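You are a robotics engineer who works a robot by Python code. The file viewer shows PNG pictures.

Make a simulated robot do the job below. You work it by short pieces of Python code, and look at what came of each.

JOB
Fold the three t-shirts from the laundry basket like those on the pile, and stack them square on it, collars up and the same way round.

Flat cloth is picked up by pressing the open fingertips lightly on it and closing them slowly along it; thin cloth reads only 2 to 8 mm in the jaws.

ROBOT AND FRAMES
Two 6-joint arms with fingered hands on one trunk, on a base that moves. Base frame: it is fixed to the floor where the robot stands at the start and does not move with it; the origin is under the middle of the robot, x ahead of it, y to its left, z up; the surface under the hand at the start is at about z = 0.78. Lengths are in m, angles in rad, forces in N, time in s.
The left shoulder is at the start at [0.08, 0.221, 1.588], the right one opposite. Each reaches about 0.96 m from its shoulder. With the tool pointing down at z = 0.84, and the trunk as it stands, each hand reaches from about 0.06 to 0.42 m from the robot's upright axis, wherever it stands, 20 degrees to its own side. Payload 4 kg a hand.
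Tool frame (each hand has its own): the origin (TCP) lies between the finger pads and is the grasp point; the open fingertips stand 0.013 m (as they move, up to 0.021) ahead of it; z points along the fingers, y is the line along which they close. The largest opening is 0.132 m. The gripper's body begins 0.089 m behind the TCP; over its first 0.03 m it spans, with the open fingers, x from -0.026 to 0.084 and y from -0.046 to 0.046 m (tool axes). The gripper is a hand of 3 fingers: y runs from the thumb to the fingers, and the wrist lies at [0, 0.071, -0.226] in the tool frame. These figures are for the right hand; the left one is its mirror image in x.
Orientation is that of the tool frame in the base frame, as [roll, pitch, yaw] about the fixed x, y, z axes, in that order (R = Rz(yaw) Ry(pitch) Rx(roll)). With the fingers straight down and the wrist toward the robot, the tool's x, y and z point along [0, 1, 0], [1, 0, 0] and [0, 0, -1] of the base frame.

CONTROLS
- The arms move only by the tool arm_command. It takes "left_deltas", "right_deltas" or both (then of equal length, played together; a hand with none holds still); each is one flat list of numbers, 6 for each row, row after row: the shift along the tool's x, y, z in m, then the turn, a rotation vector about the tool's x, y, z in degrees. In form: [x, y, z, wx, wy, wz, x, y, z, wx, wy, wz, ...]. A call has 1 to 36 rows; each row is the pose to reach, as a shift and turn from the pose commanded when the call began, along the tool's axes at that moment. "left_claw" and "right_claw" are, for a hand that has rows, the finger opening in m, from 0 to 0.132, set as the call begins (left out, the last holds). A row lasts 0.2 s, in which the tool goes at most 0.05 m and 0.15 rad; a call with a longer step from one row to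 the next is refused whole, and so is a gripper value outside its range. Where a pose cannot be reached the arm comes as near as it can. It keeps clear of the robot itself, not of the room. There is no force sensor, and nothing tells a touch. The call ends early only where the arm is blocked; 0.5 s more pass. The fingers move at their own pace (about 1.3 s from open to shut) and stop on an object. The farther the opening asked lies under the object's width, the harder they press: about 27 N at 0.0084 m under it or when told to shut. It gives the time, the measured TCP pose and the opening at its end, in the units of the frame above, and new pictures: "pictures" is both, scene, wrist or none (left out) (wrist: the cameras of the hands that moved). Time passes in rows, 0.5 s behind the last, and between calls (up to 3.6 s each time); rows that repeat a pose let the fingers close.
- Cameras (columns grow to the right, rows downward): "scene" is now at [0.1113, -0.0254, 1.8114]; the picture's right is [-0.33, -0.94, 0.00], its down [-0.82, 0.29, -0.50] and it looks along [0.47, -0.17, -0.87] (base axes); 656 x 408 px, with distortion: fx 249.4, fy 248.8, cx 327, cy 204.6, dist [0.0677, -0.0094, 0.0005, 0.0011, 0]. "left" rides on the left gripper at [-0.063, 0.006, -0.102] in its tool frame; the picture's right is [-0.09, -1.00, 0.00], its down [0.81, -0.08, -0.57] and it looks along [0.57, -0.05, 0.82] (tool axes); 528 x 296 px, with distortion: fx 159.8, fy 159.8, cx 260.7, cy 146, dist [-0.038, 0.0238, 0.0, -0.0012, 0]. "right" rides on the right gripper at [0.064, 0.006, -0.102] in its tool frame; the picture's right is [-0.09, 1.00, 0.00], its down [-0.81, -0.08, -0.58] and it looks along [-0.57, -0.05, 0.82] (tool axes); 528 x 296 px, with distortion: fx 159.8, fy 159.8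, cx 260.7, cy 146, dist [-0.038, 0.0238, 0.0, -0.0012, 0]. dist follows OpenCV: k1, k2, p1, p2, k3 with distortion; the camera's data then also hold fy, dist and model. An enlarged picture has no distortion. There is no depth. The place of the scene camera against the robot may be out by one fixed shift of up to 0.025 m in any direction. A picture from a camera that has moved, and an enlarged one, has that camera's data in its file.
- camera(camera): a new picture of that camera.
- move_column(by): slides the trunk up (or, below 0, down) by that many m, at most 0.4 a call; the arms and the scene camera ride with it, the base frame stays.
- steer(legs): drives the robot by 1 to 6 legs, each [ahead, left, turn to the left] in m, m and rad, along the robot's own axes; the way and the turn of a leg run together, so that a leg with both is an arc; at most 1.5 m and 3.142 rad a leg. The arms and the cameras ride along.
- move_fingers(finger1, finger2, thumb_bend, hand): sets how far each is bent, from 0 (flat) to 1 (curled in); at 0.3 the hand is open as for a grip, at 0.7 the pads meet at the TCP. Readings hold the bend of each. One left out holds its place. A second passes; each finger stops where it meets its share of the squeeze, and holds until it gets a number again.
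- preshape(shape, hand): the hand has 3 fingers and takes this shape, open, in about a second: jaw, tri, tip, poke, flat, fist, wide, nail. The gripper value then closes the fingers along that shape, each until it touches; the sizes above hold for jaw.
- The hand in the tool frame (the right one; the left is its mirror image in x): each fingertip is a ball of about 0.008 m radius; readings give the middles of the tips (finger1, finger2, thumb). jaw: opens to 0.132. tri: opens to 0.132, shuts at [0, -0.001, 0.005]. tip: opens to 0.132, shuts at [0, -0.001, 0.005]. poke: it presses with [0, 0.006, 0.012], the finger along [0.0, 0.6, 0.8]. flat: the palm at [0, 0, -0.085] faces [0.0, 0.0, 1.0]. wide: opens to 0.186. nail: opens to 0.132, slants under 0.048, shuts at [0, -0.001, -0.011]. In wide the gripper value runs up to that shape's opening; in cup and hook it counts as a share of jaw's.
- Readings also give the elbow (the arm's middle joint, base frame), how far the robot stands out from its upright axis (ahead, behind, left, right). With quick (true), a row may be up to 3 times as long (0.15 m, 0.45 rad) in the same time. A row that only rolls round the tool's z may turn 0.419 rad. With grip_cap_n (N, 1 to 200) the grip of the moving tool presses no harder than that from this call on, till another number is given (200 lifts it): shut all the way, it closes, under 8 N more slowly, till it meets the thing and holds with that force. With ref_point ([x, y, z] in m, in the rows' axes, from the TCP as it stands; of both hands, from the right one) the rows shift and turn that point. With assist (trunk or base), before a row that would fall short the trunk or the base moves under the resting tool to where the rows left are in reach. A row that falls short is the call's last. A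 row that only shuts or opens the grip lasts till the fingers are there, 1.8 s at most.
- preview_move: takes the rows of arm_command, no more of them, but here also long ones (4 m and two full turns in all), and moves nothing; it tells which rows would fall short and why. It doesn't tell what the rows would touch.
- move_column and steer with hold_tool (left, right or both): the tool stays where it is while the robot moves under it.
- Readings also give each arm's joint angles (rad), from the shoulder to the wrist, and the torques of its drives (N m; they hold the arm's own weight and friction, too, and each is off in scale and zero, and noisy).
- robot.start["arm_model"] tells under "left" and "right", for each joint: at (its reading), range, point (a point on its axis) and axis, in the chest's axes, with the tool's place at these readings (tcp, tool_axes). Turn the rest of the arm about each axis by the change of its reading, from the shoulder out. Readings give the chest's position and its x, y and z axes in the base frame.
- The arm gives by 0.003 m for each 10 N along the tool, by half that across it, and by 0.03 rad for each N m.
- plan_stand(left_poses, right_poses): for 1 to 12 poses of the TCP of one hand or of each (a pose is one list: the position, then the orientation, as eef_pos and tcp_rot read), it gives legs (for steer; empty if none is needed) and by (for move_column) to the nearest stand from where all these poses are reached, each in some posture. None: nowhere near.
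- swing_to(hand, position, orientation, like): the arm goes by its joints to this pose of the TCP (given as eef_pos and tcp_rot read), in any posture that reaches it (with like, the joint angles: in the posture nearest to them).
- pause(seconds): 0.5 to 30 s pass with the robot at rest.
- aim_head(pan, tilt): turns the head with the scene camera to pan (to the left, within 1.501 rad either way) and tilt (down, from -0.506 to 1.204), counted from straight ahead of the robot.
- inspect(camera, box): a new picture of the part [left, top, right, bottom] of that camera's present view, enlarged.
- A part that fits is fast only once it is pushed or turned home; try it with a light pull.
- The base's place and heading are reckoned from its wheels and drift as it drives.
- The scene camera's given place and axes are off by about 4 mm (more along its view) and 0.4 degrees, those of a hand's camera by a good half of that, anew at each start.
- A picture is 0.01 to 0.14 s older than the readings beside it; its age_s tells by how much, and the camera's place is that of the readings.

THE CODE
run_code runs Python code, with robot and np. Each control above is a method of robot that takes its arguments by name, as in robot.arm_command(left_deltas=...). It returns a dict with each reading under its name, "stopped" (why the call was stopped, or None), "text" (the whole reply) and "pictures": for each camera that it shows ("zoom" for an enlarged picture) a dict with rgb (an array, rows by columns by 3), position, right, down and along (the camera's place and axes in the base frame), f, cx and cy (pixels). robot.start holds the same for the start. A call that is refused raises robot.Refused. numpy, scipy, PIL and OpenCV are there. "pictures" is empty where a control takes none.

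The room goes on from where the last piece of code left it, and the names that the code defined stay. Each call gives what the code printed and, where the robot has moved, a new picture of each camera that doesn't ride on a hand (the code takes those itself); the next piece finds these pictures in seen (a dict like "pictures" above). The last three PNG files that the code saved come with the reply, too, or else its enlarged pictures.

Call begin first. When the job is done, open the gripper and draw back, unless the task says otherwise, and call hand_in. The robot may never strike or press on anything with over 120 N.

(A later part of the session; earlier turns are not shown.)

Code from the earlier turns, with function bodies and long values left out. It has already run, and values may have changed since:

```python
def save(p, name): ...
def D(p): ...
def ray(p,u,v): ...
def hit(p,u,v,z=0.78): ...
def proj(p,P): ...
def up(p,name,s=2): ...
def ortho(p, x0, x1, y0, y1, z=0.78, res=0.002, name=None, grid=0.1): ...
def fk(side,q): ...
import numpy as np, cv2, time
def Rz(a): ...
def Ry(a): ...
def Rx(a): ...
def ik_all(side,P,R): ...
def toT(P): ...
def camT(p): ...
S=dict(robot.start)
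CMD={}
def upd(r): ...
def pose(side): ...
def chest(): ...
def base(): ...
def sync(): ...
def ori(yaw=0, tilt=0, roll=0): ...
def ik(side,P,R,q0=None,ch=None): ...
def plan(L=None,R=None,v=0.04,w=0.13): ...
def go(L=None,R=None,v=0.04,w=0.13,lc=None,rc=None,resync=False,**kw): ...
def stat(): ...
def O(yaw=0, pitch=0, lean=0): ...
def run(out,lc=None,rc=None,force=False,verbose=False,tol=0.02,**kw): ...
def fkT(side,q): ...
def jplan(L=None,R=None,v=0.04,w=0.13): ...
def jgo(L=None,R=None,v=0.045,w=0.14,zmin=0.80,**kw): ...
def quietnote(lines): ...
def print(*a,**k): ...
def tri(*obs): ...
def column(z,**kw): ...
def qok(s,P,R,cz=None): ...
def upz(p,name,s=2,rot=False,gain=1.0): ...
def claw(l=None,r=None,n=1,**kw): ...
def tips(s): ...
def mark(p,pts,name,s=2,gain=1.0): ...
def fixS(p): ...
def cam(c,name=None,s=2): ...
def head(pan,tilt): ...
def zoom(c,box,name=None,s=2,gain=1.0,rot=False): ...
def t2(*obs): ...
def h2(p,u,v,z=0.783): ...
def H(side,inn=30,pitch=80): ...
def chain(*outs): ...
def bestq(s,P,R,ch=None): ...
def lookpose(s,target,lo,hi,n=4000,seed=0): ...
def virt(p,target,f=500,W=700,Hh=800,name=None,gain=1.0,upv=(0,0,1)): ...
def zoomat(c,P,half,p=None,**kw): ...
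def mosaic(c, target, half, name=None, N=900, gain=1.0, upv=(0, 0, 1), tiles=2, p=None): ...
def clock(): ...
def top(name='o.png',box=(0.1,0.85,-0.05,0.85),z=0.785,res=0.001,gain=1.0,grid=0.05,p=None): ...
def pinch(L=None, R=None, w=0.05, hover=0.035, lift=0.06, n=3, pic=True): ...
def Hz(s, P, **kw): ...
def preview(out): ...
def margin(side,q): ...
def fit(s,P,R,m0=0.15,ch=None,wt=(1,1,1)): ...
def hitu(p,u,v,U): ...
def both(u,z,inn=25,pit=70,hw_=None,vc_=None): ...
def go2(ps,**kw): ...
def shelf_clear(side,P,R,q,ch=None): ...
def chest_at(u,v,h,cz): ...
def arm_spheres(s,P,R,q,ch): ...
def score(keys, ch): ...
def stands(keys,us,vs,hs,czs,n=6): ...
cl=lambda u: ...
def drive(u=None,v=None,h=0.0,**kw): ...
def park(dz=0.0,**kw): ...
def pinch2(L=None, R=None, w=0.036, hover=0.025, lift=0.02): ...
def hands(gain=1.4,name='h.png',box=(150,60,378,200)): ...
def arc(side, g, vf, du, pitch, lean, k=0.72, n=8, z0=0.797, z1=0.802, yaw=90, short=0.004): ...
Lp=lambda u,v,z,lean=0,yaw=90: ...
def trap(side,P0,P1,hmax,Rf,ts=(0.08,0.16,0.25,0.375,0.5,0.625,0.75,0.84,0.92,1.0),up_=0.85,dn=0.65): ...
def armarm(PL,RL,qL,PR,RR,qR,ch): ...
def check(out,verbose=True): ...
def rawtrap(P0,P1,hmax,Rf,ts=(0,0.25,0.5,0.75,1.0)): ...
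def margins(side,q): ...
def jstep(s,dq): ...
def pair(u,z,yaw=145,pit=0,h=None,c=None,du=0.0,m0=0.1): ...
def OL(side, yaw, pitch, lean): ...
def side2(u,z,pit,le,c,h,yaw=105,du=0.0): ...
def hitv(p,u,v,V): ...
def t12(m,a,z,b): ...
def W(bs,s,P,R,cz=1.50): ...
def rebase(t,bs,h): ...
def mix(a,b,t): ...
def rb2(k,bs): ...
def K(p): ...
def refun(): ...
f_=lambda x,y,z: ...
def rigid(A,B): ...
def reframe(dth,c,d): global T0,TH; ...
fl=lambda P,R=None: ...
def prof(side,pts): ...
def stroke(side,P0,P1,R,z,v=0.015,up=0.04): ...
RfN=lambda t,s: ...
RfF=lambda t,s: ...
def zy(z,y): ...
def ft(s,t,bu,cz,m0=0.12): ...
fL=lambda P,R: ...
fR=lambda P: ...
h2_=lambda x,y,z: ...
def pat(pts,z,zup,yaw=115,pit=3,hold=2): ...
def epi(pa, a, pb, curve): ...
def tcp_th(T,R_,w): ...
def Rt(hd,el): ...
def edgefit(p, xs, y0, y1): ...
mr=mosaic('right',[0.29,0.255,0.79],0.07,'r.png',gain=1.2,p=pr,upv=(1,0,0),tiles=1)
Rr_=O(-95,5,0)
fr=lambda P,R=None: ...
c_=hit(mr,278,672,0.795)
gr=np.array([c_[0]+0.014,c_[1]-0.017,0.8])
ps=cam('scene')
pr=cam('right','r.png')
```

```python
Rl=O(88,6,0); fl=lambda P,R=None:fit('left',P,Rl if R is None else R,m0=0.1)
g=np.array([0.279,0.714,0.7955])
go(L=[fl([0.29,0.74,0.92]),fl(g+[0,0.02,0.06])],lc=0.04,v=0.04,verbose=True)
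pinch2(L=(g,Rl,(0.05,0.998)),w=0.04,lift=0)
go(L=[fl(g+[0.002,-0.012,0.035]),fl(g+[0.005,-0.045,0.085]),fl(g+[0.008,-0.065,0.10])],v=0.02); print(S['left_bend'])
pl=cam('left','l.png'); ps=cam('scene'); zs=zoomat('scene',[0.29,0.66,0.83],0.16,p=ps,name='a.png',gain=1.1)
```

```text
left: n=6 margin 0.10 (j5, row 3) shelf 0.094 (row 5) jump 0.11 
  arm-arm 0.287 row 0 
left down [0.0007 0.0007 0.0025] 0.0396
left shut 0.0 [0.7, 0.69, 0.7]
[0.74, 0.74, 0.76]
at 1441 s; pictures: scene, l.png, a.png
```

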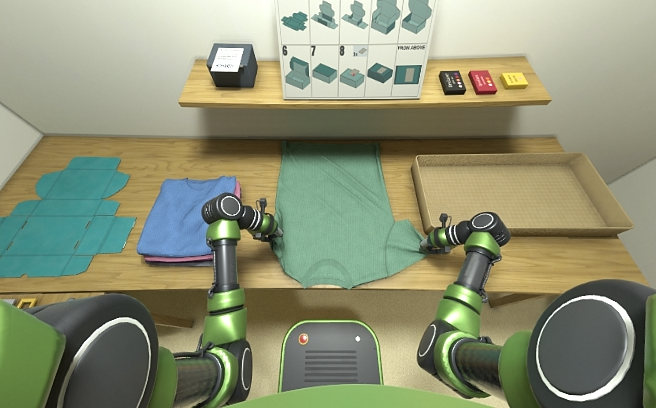

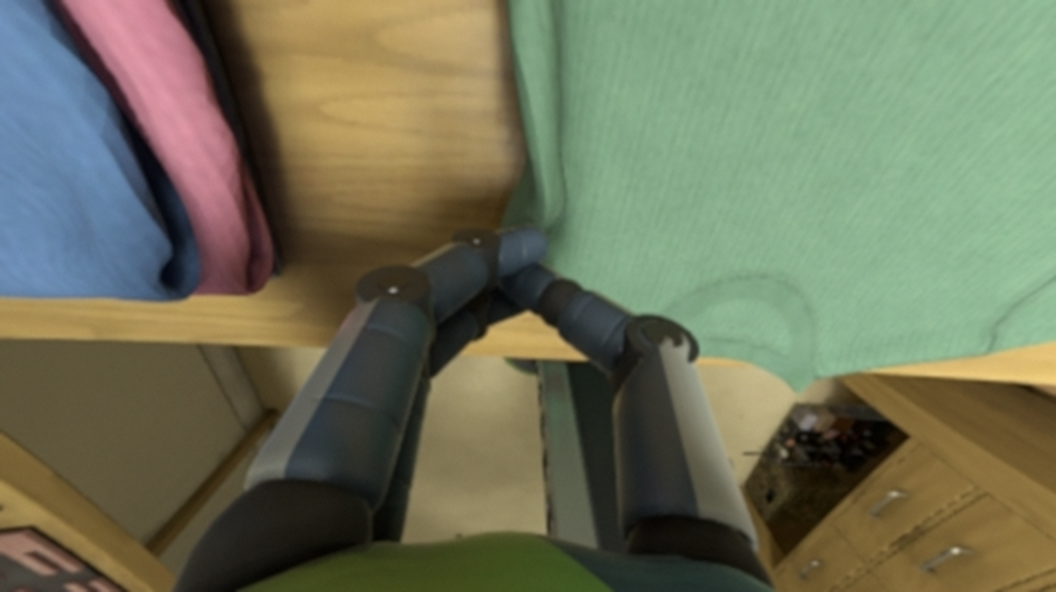

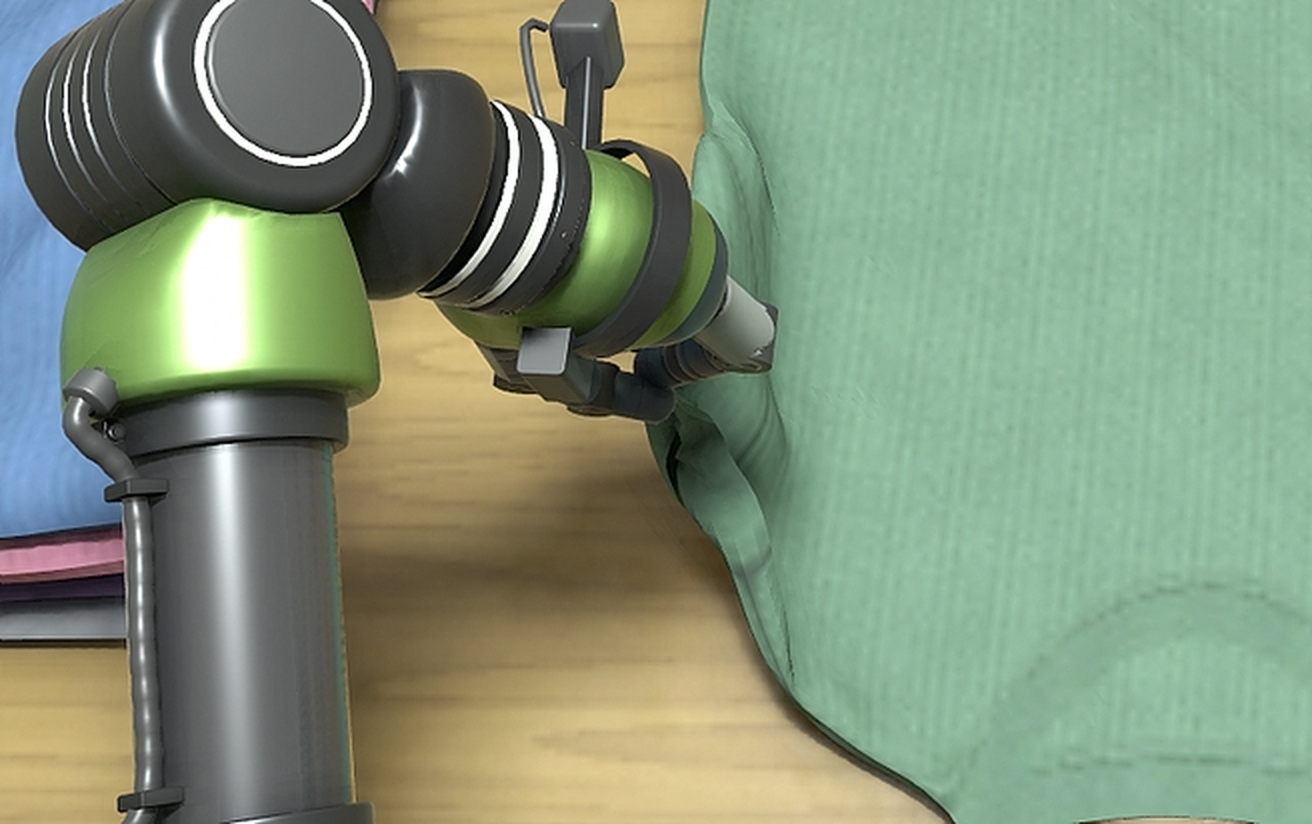

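```python
go(L=fl([0.29,0.72,0.93],O(90,15,0)),lc=0.05,v=0.04)
pl=cam('left'); ml=mosaic('left',[0.30,0.66,0.79],0.10,'l.png',gain=1.2,p=pl,upv=(1,0,0),tiles=1)
go(L=fl([0.30,0.84,0.98],O(95,25,0)),v=0.045)
ps=cam('scene'); zs=zoomat('scene',[0.30,0.66,0.79],0.14,p=ps,name='a.png',gain=1.1)
top('o.png',box=(0.12,0.50,0.50,0.82),p=ps,res=0.0004,gain=1.1);
```

```text
at 1443 s; pictures: scene, l.png, a.png, o.png
```

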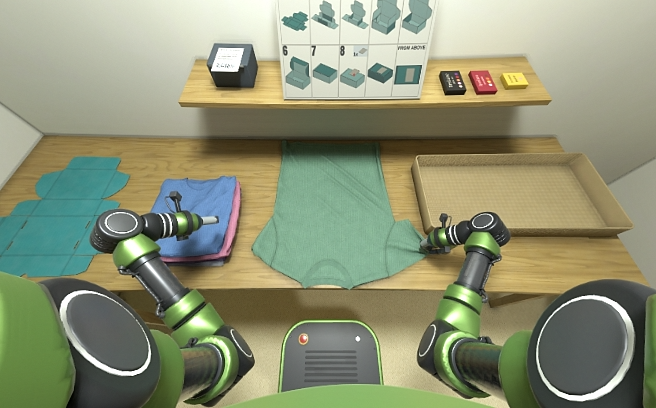

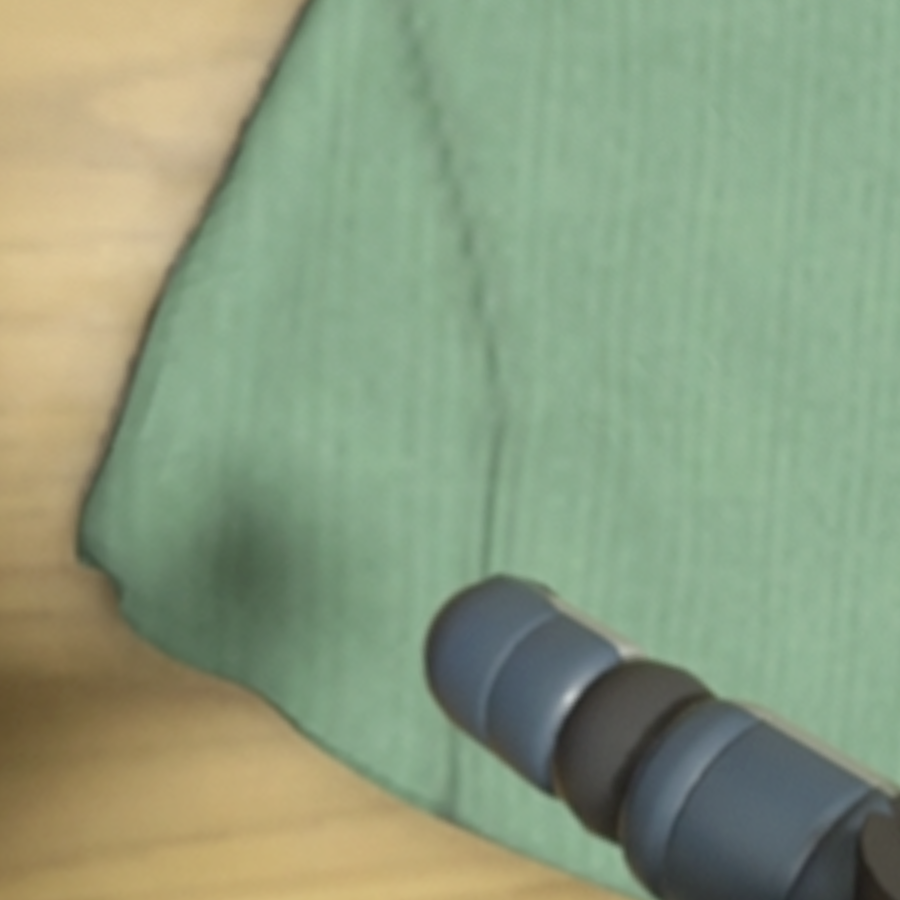

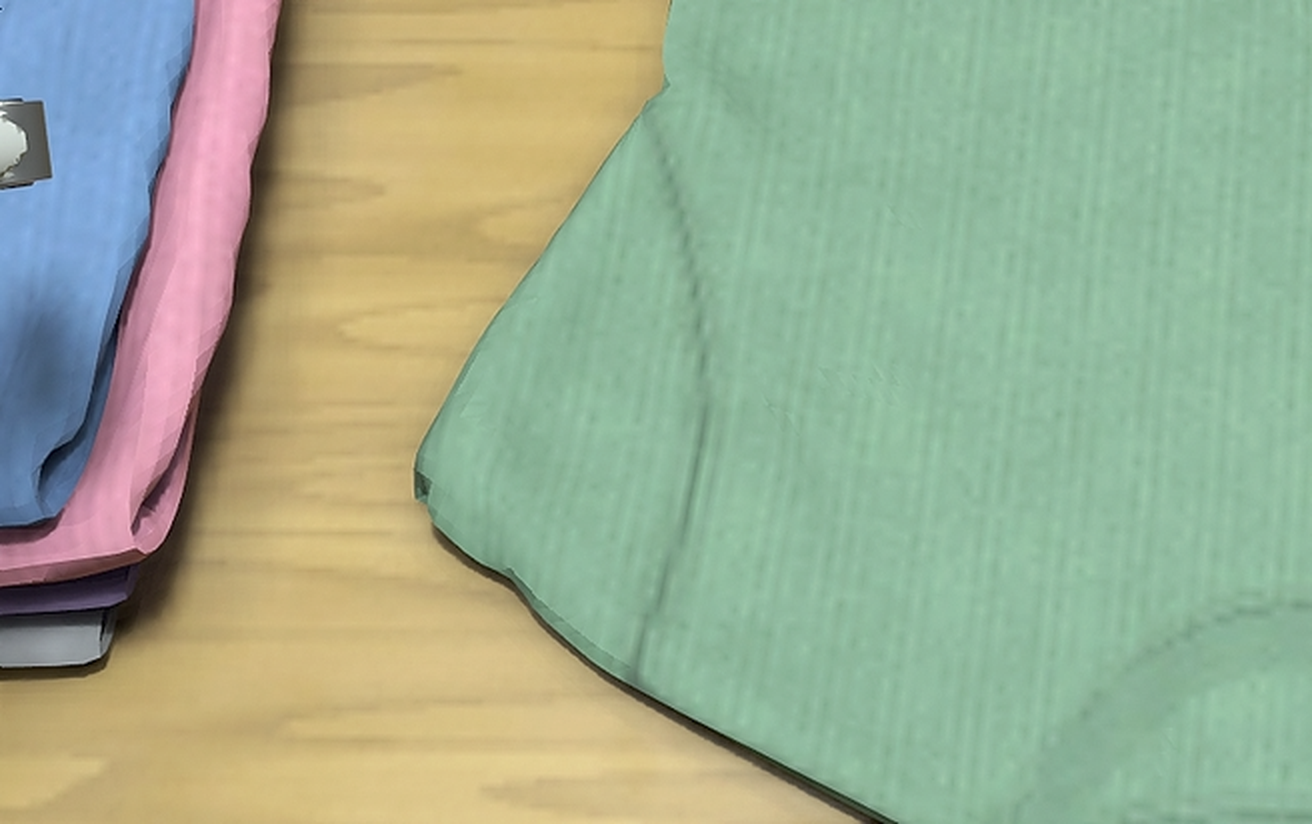

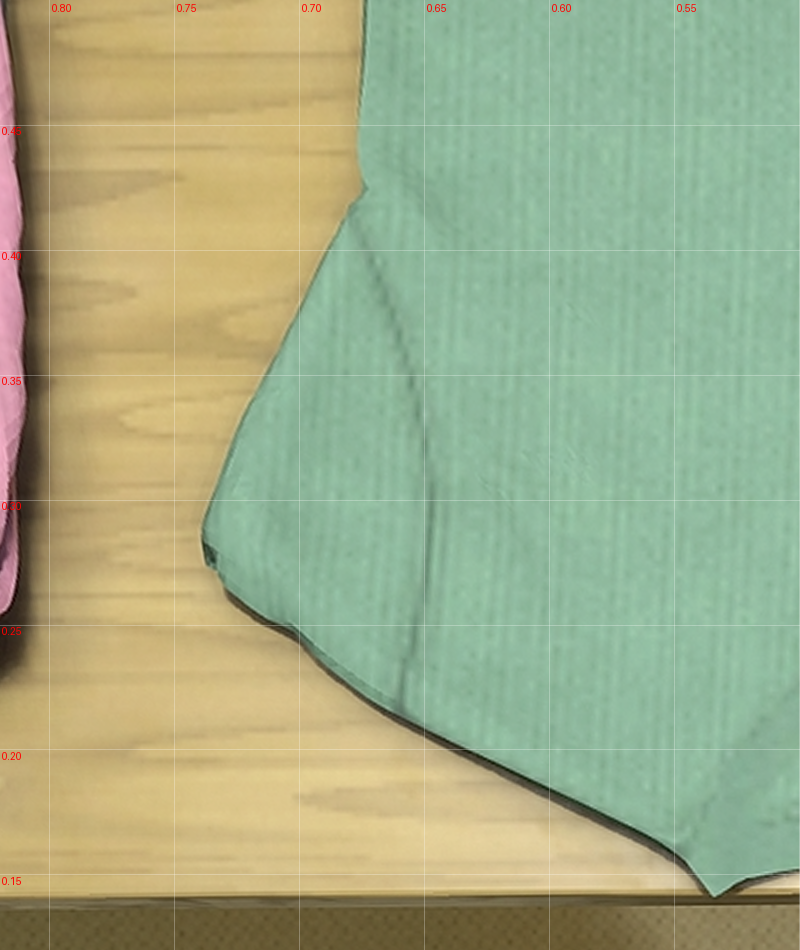

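```python
g=np.array([0.290,0.708,0.7940]); Rl=O(86,5,0)
go(L=[fl([0.29,0.75,0.92]),fl(g+[0,0.024,0.06])],lc=0.048,v=0.04,verbose=True)
pinch2(L=(g,Rl,(0.08,0.997)),w=0.048,lift=0)
go(L=[fl(g+[0.002,-0.008,0.03])],v=0.01); print(S['left_bend'],S['left_width'])
z=zoom('left',(190,70,340,190),'l.png',gain=1.5); ps=cam('scene'); zs=zoomat('scene',[0.29,0.69,0.81],0.12,p=ps,name='a.png',gain=1.1)
```

```text
left: n=5 margin 0.10 (j5, row 1) shelf 0.093 (row 4) jump 0.13 
  arm-arm 0.293 row 1 
left down [ 0.001  -0.0001  0.0041] 0.0483
left shut 0.0 [0.7, 0.69, 0.7]
[0.72, 0.72, 0.69] 0.0
at 1450 s; pictures: scene, l.png, a.png
```

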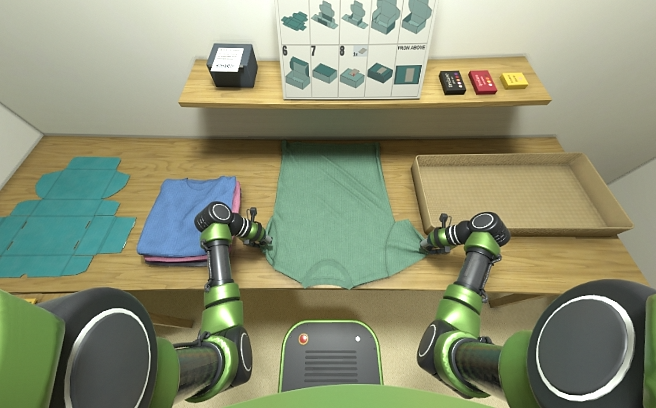

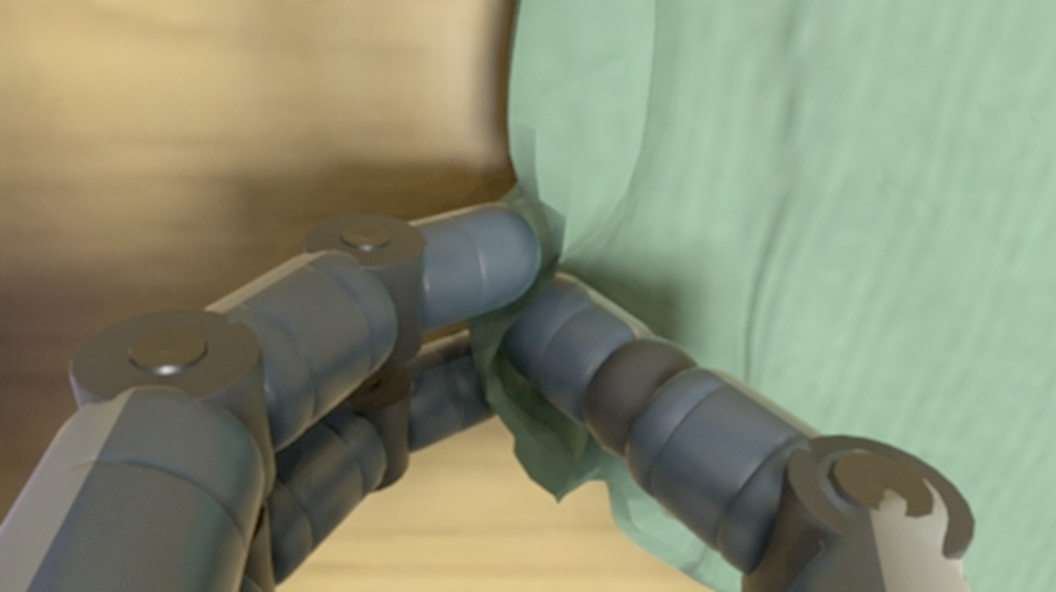

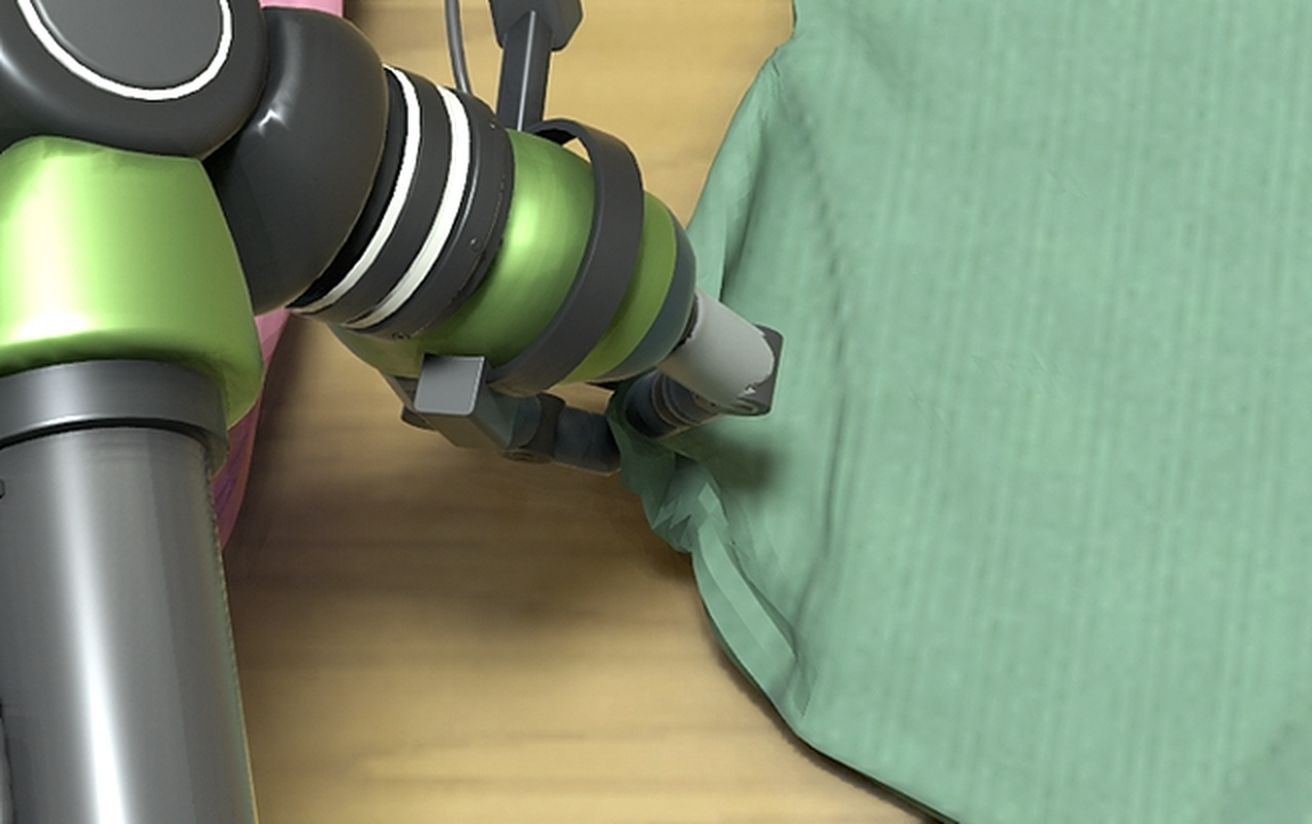

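```python
go(L=[fl(g+[0.002,-0.03,0.065]),fl(g+[0.0,-0.065,0.095])],v=0.018); print(S['left_bend'])
pl=cam('left','l.png'); ps=cam('scene'); zs=zoomat('scene',[0.29,0.66,0.83],0.16,p=ps,name='a.png',gain=1.1)
```

```text
[0.72, 0.72, 0.69]
at 1452 s; pictures: scene, l.png, a.png
```

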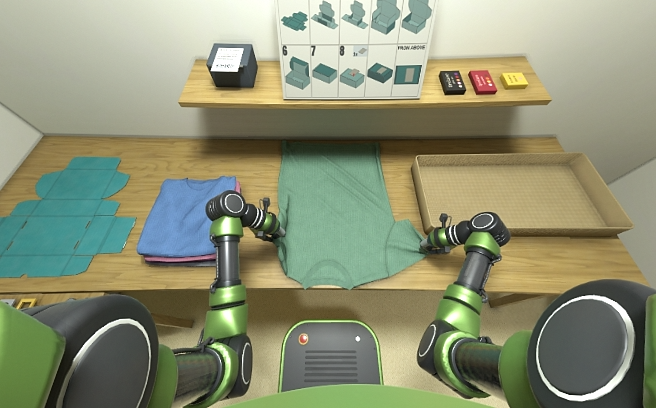

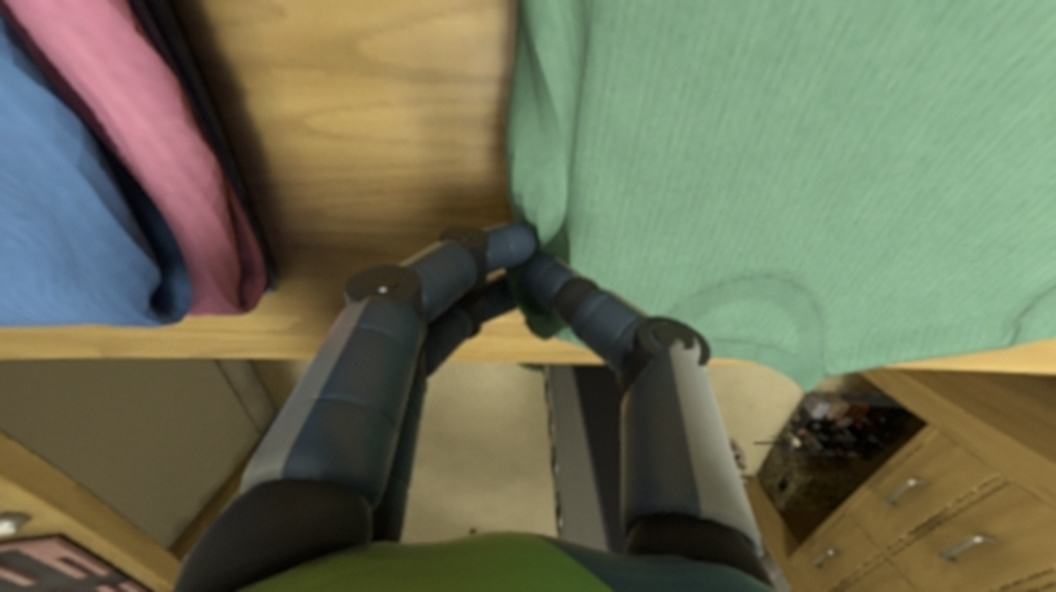

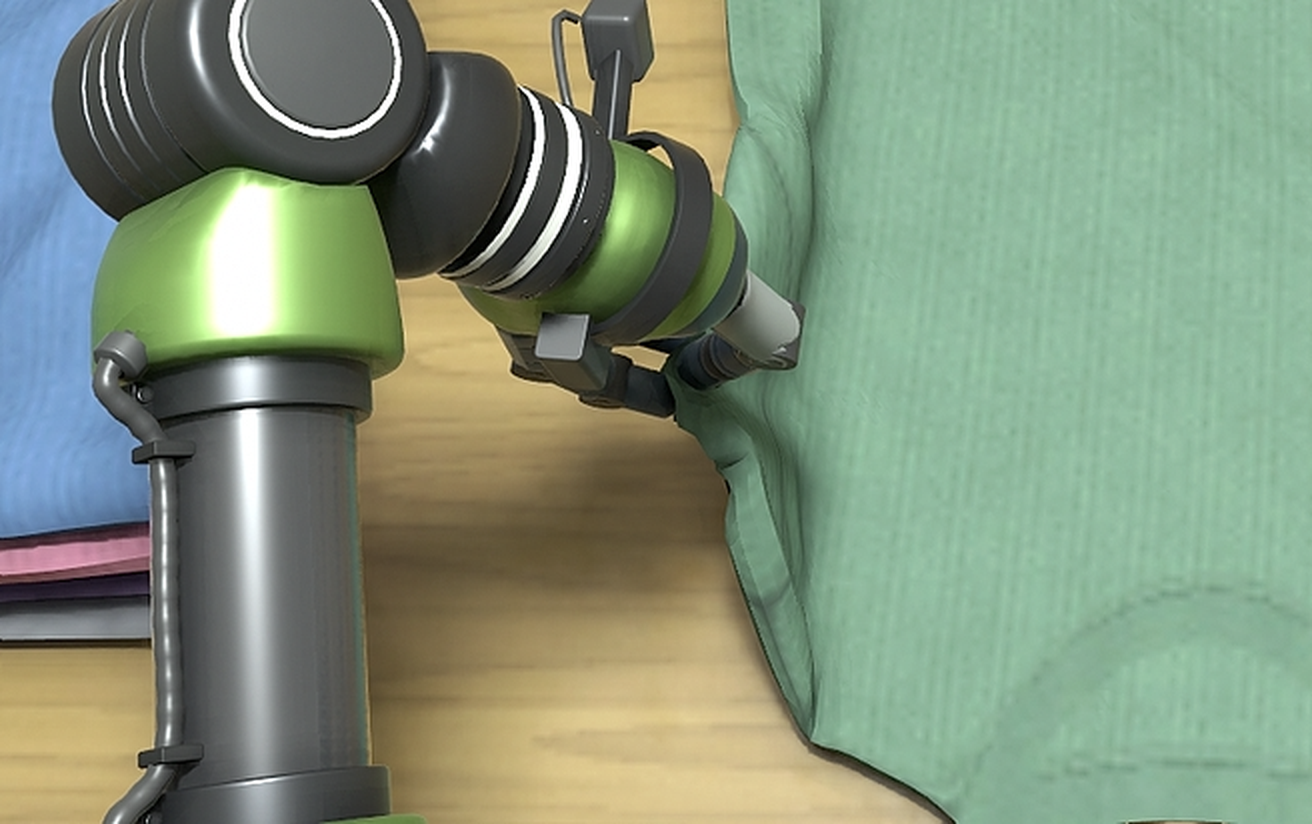

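```python
go(L=[fl([0.292,0.615,0.875]),fl([0.295,0.590,0.835])],v=0.018); print(S['left_bend'])
pl=cam('left','l.png'); ps=cam('scene'); zs=zoomat('scene',[0.29,0.64,0.81],0.16,p=ps,name='a.png',gain=1.1)
```

```text
[0.72, 0.72, 0.69]
at 1455 s; pictures: scene, l.png, a.png
```

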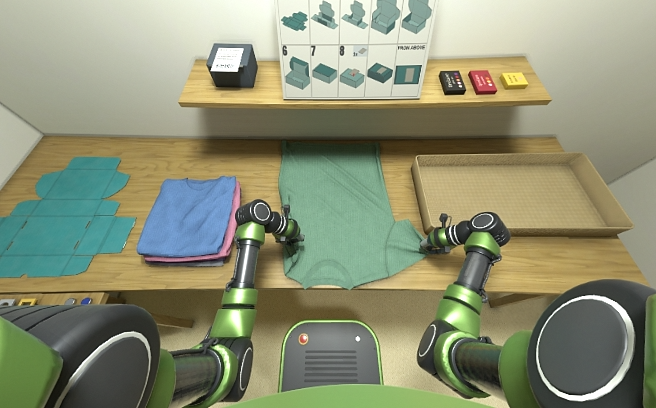

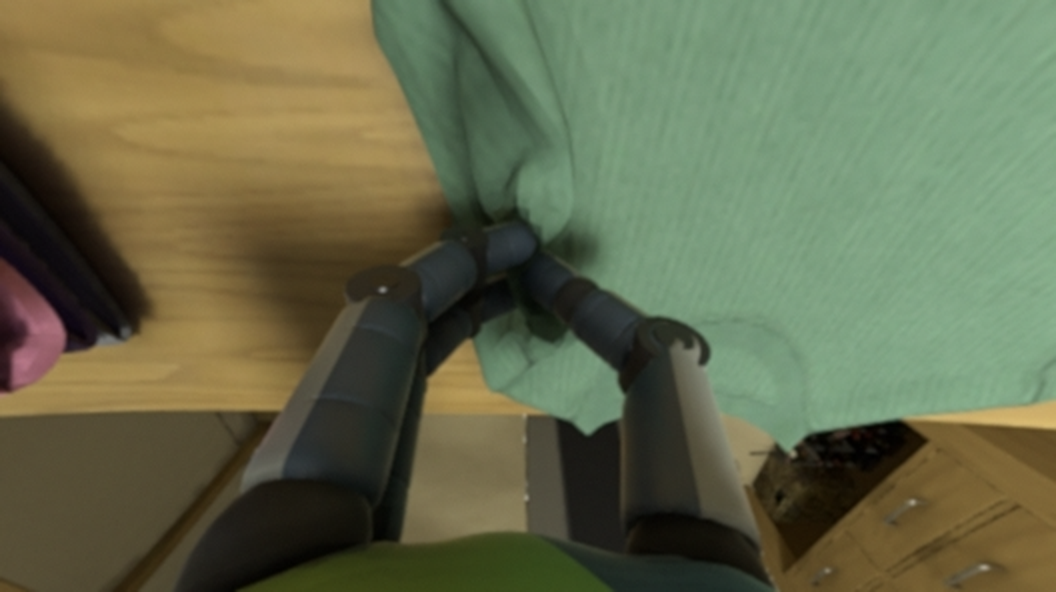

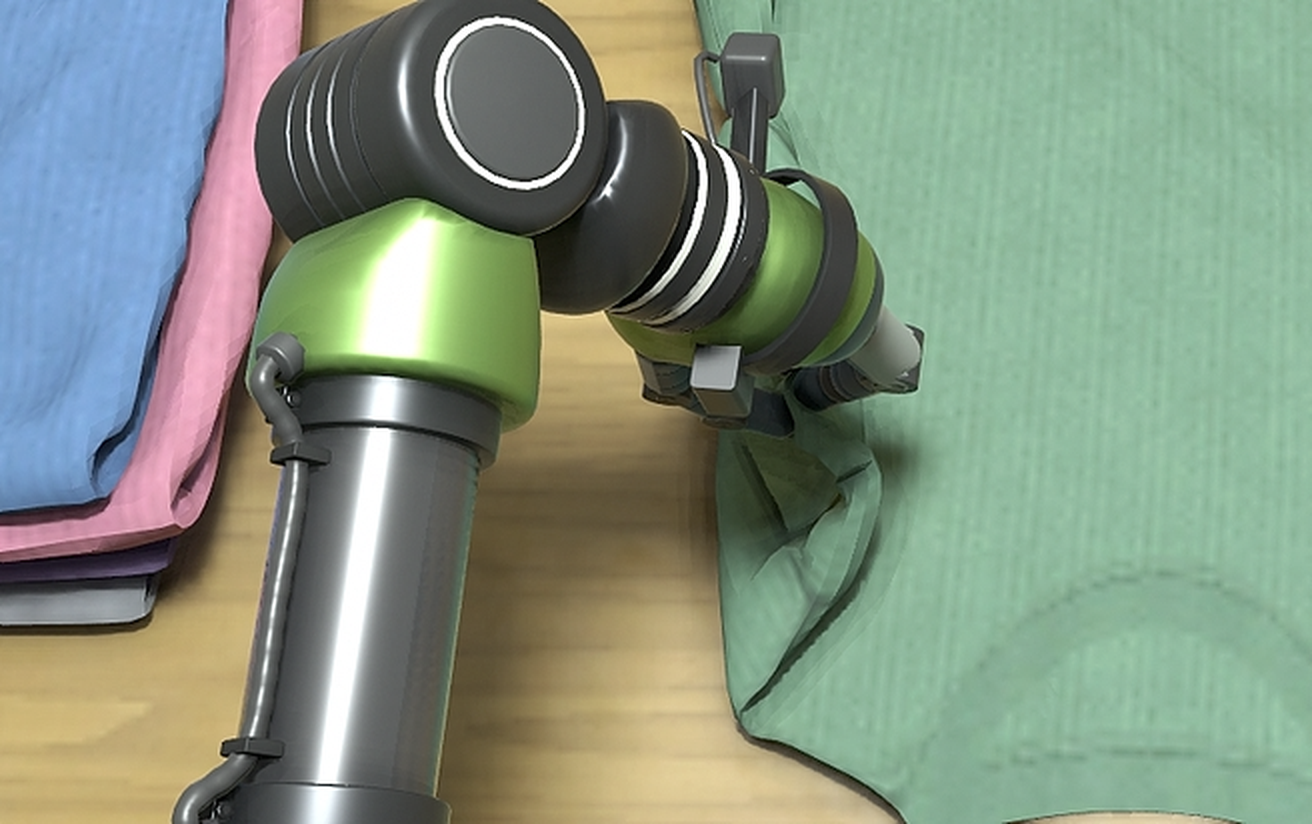

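```python
go(L=[fl([0.295,0.588,0.815])],v=0.012)
claw(l=0.03,n=2)
P=CMD['left'][0]
go(L=[fl(P+[0,0,0.05]),fl([0.27,0.66,0.92],O(90,12,0))],v=[0.02,0.045])
pl=cam('left'); ml=mosaic('left',[0.30,0.62,0.795],0.10,'l.png',gain=1.2,p=pl,upv=(1,0,0),tiles=1)
go(L=fl([0.30,0.80,0.97],O(95,22,0)),v=0.045)
ps=cam('scene'); zs=zoomat('scene',[0.30,0.62,0.79],0.14,p=ps,name='a.png',gain=1.1)
top('o.png',box=(0.12,0.50,0.48,0.80),z=0.79,p=ps,res=0.0004,gain=1.1);
```

```text
at 1461 s; pictures: scene, l.png, a.png, o.png
```

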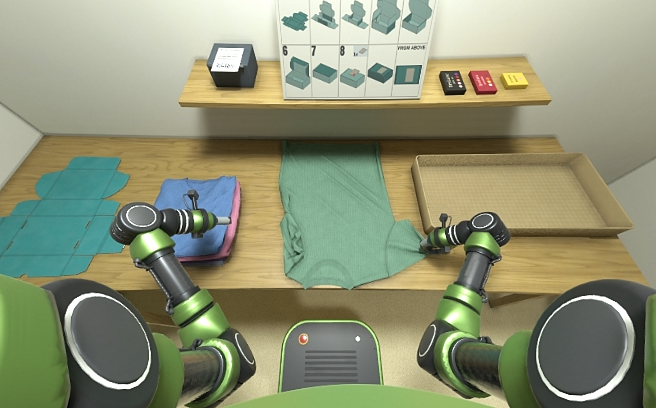

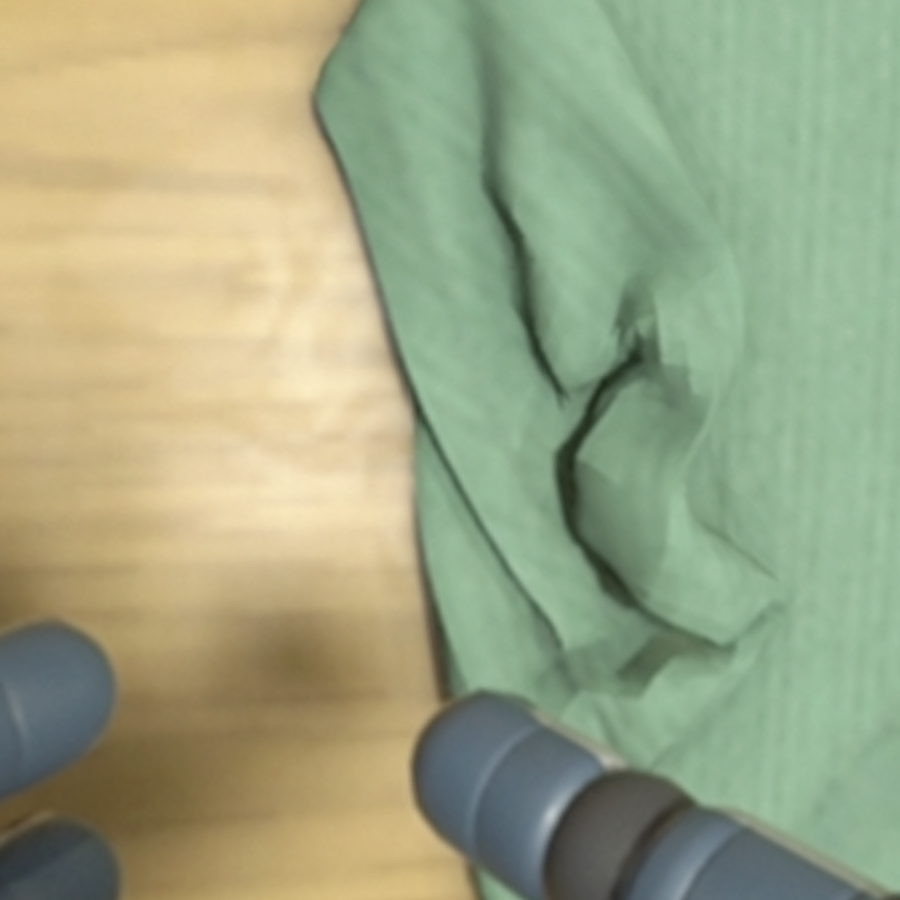

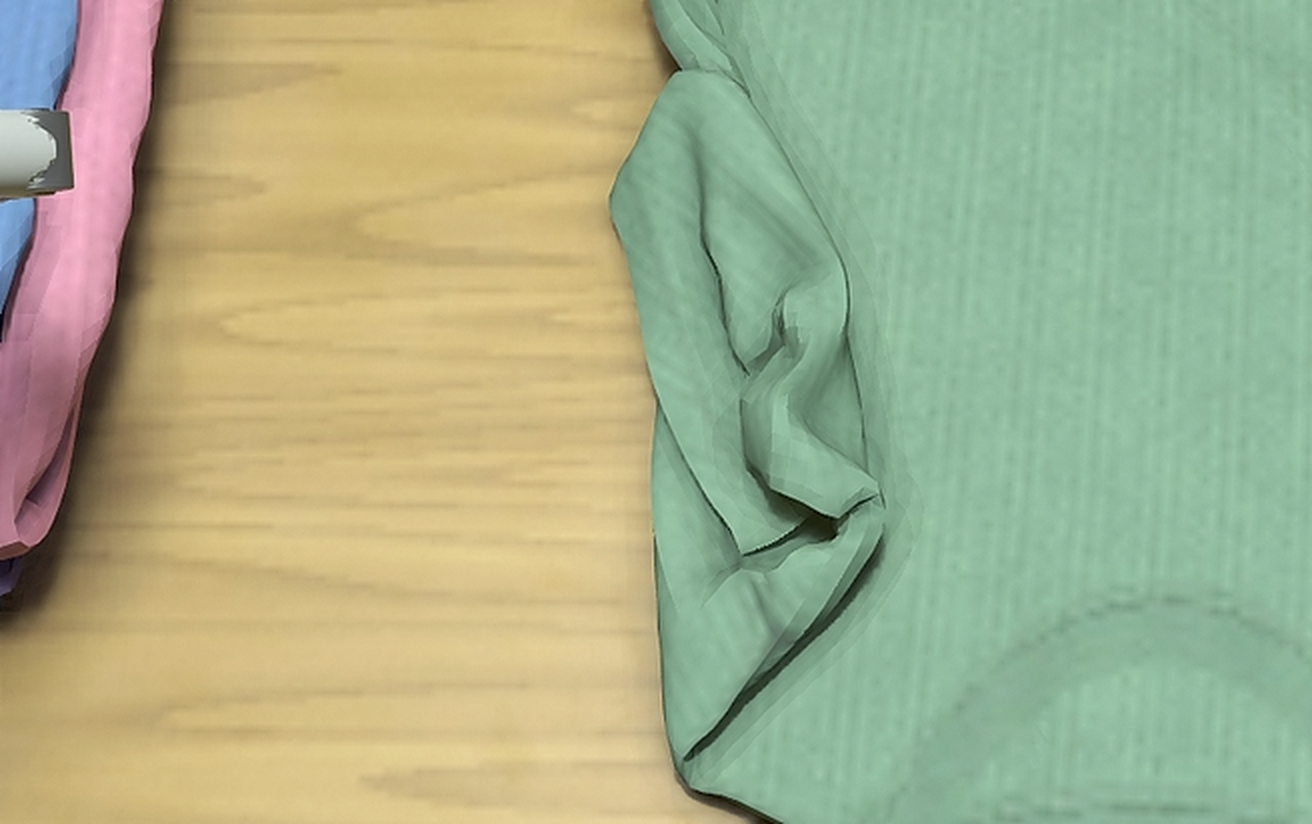

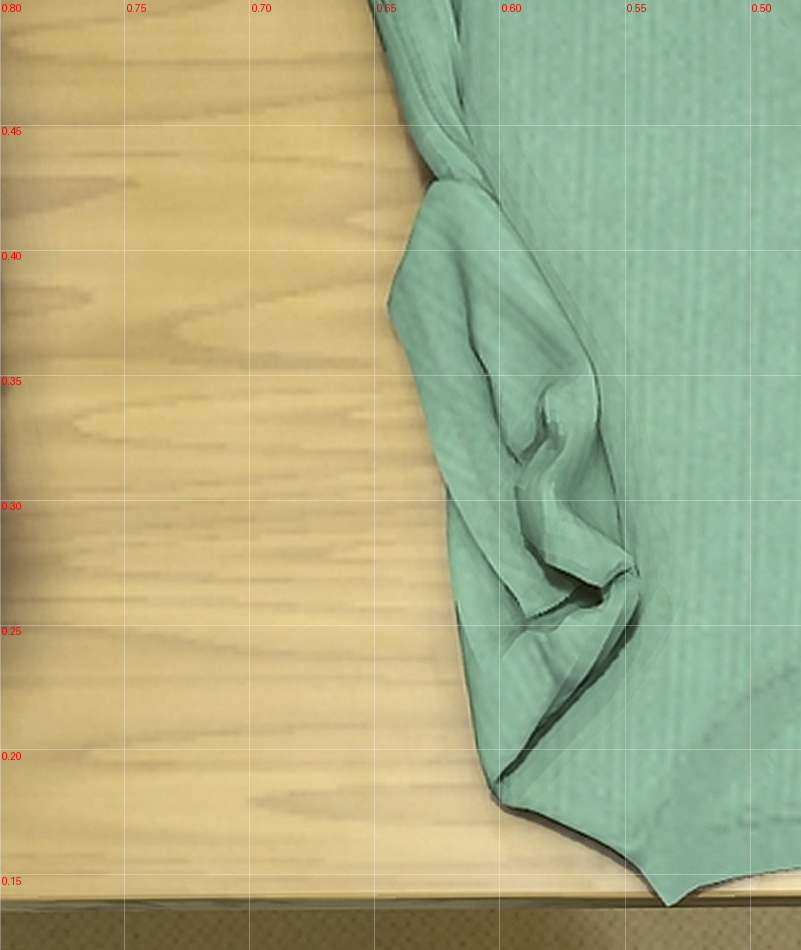

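```python
for a,b_ in (((565,650),(741,556)),((418,410),(657,398)),((316,100),(611,203)),((780,590),(880,497)),((565,398),(748,372)),((728,643),(835,518))):
    print(t12(ml,a,zs,b_))
print(epi(ml,(490,530),zs,[(657/2,398/2),(690/2,470/2),(741/2,556/2)]), epi(ml,(425,560),zs,[(657/2,398/2),(652/2,480/2),(655/2,600/2)]))
```

```text
(array([0.2526, 0.5902, 0.7874]), [0.0007, 0.0007])
(array([0.3092, 0.624 , 0.7793]), [0.0007, 0.0007])
(array([0.3808, 0.6472, 0.7779]), [0.0012, 0.0012])
(array([0.2676, 0.5445, 0.8036]), [0.0, 0.0])
(array([0.3125, 0.5923, 0.794 ]), [0.0012, 0.0012])
(array([0.2579, 0.5587, 0.8086]), [0.0012, 0.0012])
(array([0.2802, 0.6072, 0.78  ]), 0.0, array([349., 241.])) (array([0.2726, 0.6219, 0.7745]), 0.0001, array([326., 254.]))
at 1461 s; pictures: none, as the robot has not moved
```

```python
Rl=O(118,4,0); gl=np.array([0.268,0.591,0.8005])
go(L=[fl([0.28,0.66,0.92]),fl(gl+[-0.007,0.013,0.05])],lc=0.028,v=0.045)
pinch2(L=(gl,Rl,(-0.47,0.88)),w=0.028,lift=0.0)
go(L=[fl(gl+[0,0.008,0.02]),fl(gl+[0,0.04,0.05])],v=0.012); print(S['left_bend'])
pl=cam('left','l.png'); ps=cam('scene'); zs=zoomat('scene',[0.29,0.62,0.81],0.14,p=ps,name='a.png',gain=1.1)
```

```text
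left down [ 0.001  -0.0002  0.0011] 0.0298
left shut 0.0002 [0.7, 0.7, 0.7]
[0.71, 0.72, 0.7]
at 1468 s; pictures: scene, l.png, a.png
```

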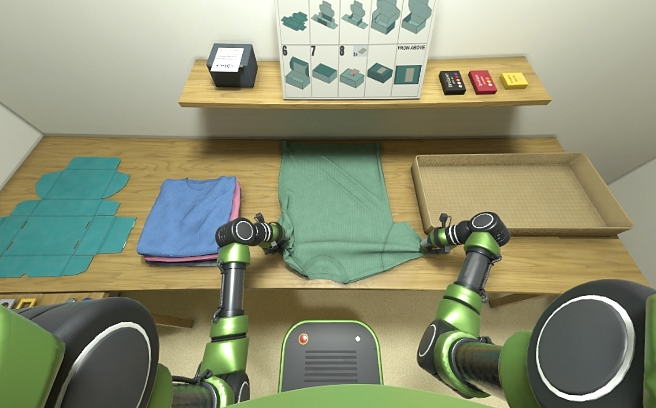

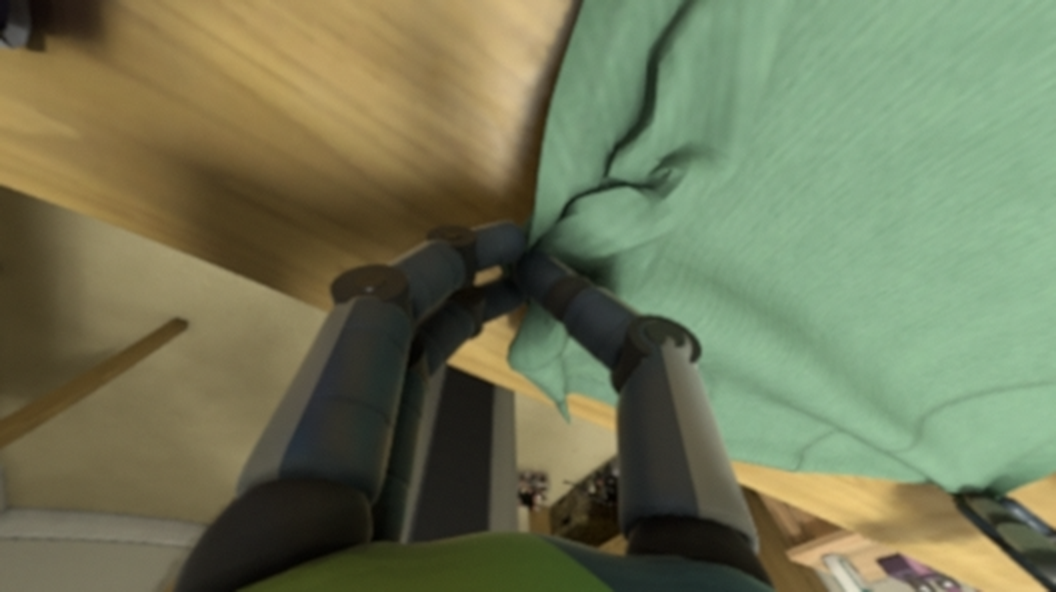

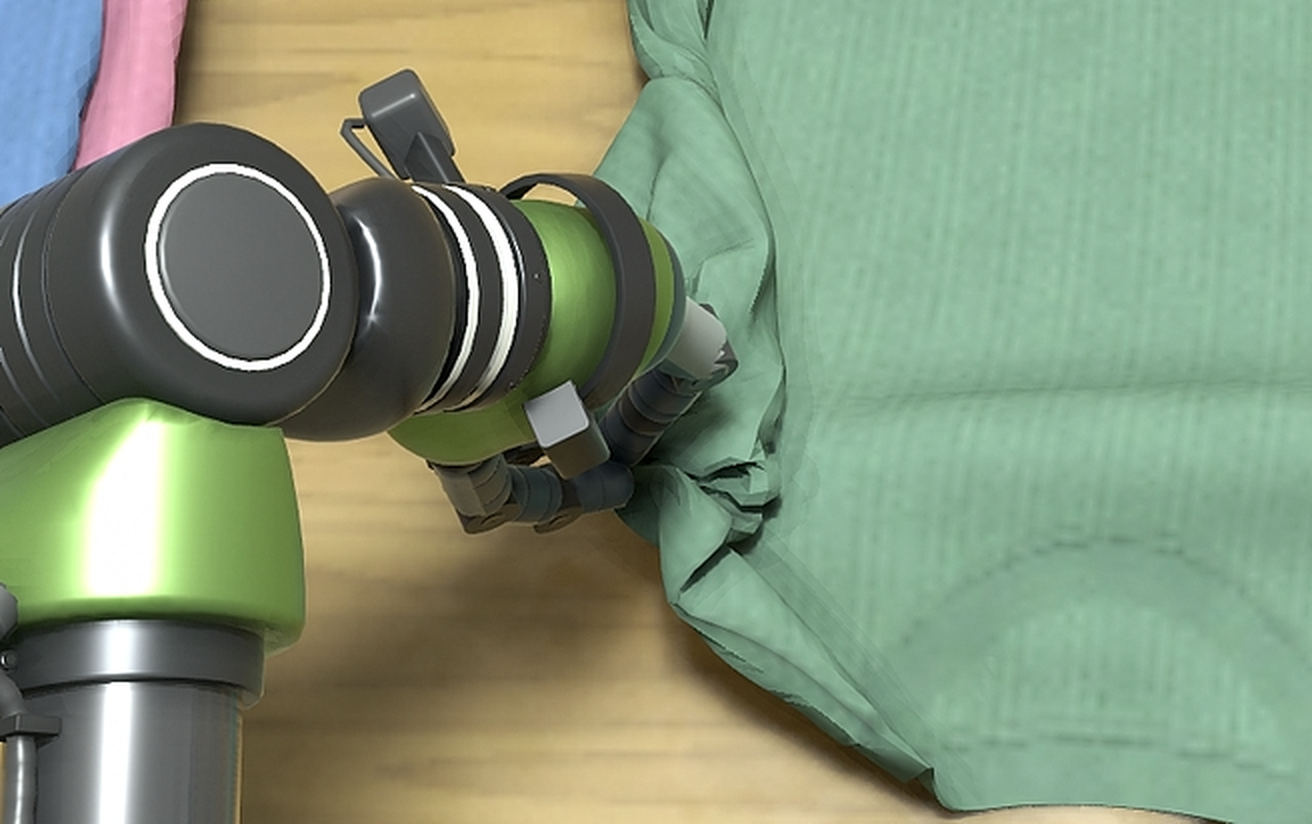

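```python
go(L=[fl(gl+[0,0.025,0.014])],v=0.015)
claw(l=0.028,n=2); print(S['right_bend'])
P=CMD['left'][0]
go(L=[fl(P+[0,0,0.05]),fl([0.26,0.66,0.92],O(90,12,0))],v=[0.02,0.045])
pl=cam('left'); ml=mosaic('left',[0.30,0.62,0.795],0.10,'l.png',gain=1.2,p=pl,upv=(1,0,0),tiles=1)
go(L=fl([0.30,0.80,0.97],O(95,22,0)),v=0.045)
ps=cam('scene'); zs=zoomat('scene',[0.30,0.62,0.79],0.14,p=ps,name='a.png',gain=1.1)
top('o.png',box=(0.12,0.50,0.48,0.80),z=0.79,p=ps,res=0.0004,gain=1.1);
```

```text
[0.72, 0.71, 0.7]
at 1474 s; pictures: scene, l.png, a.png, o.png
```

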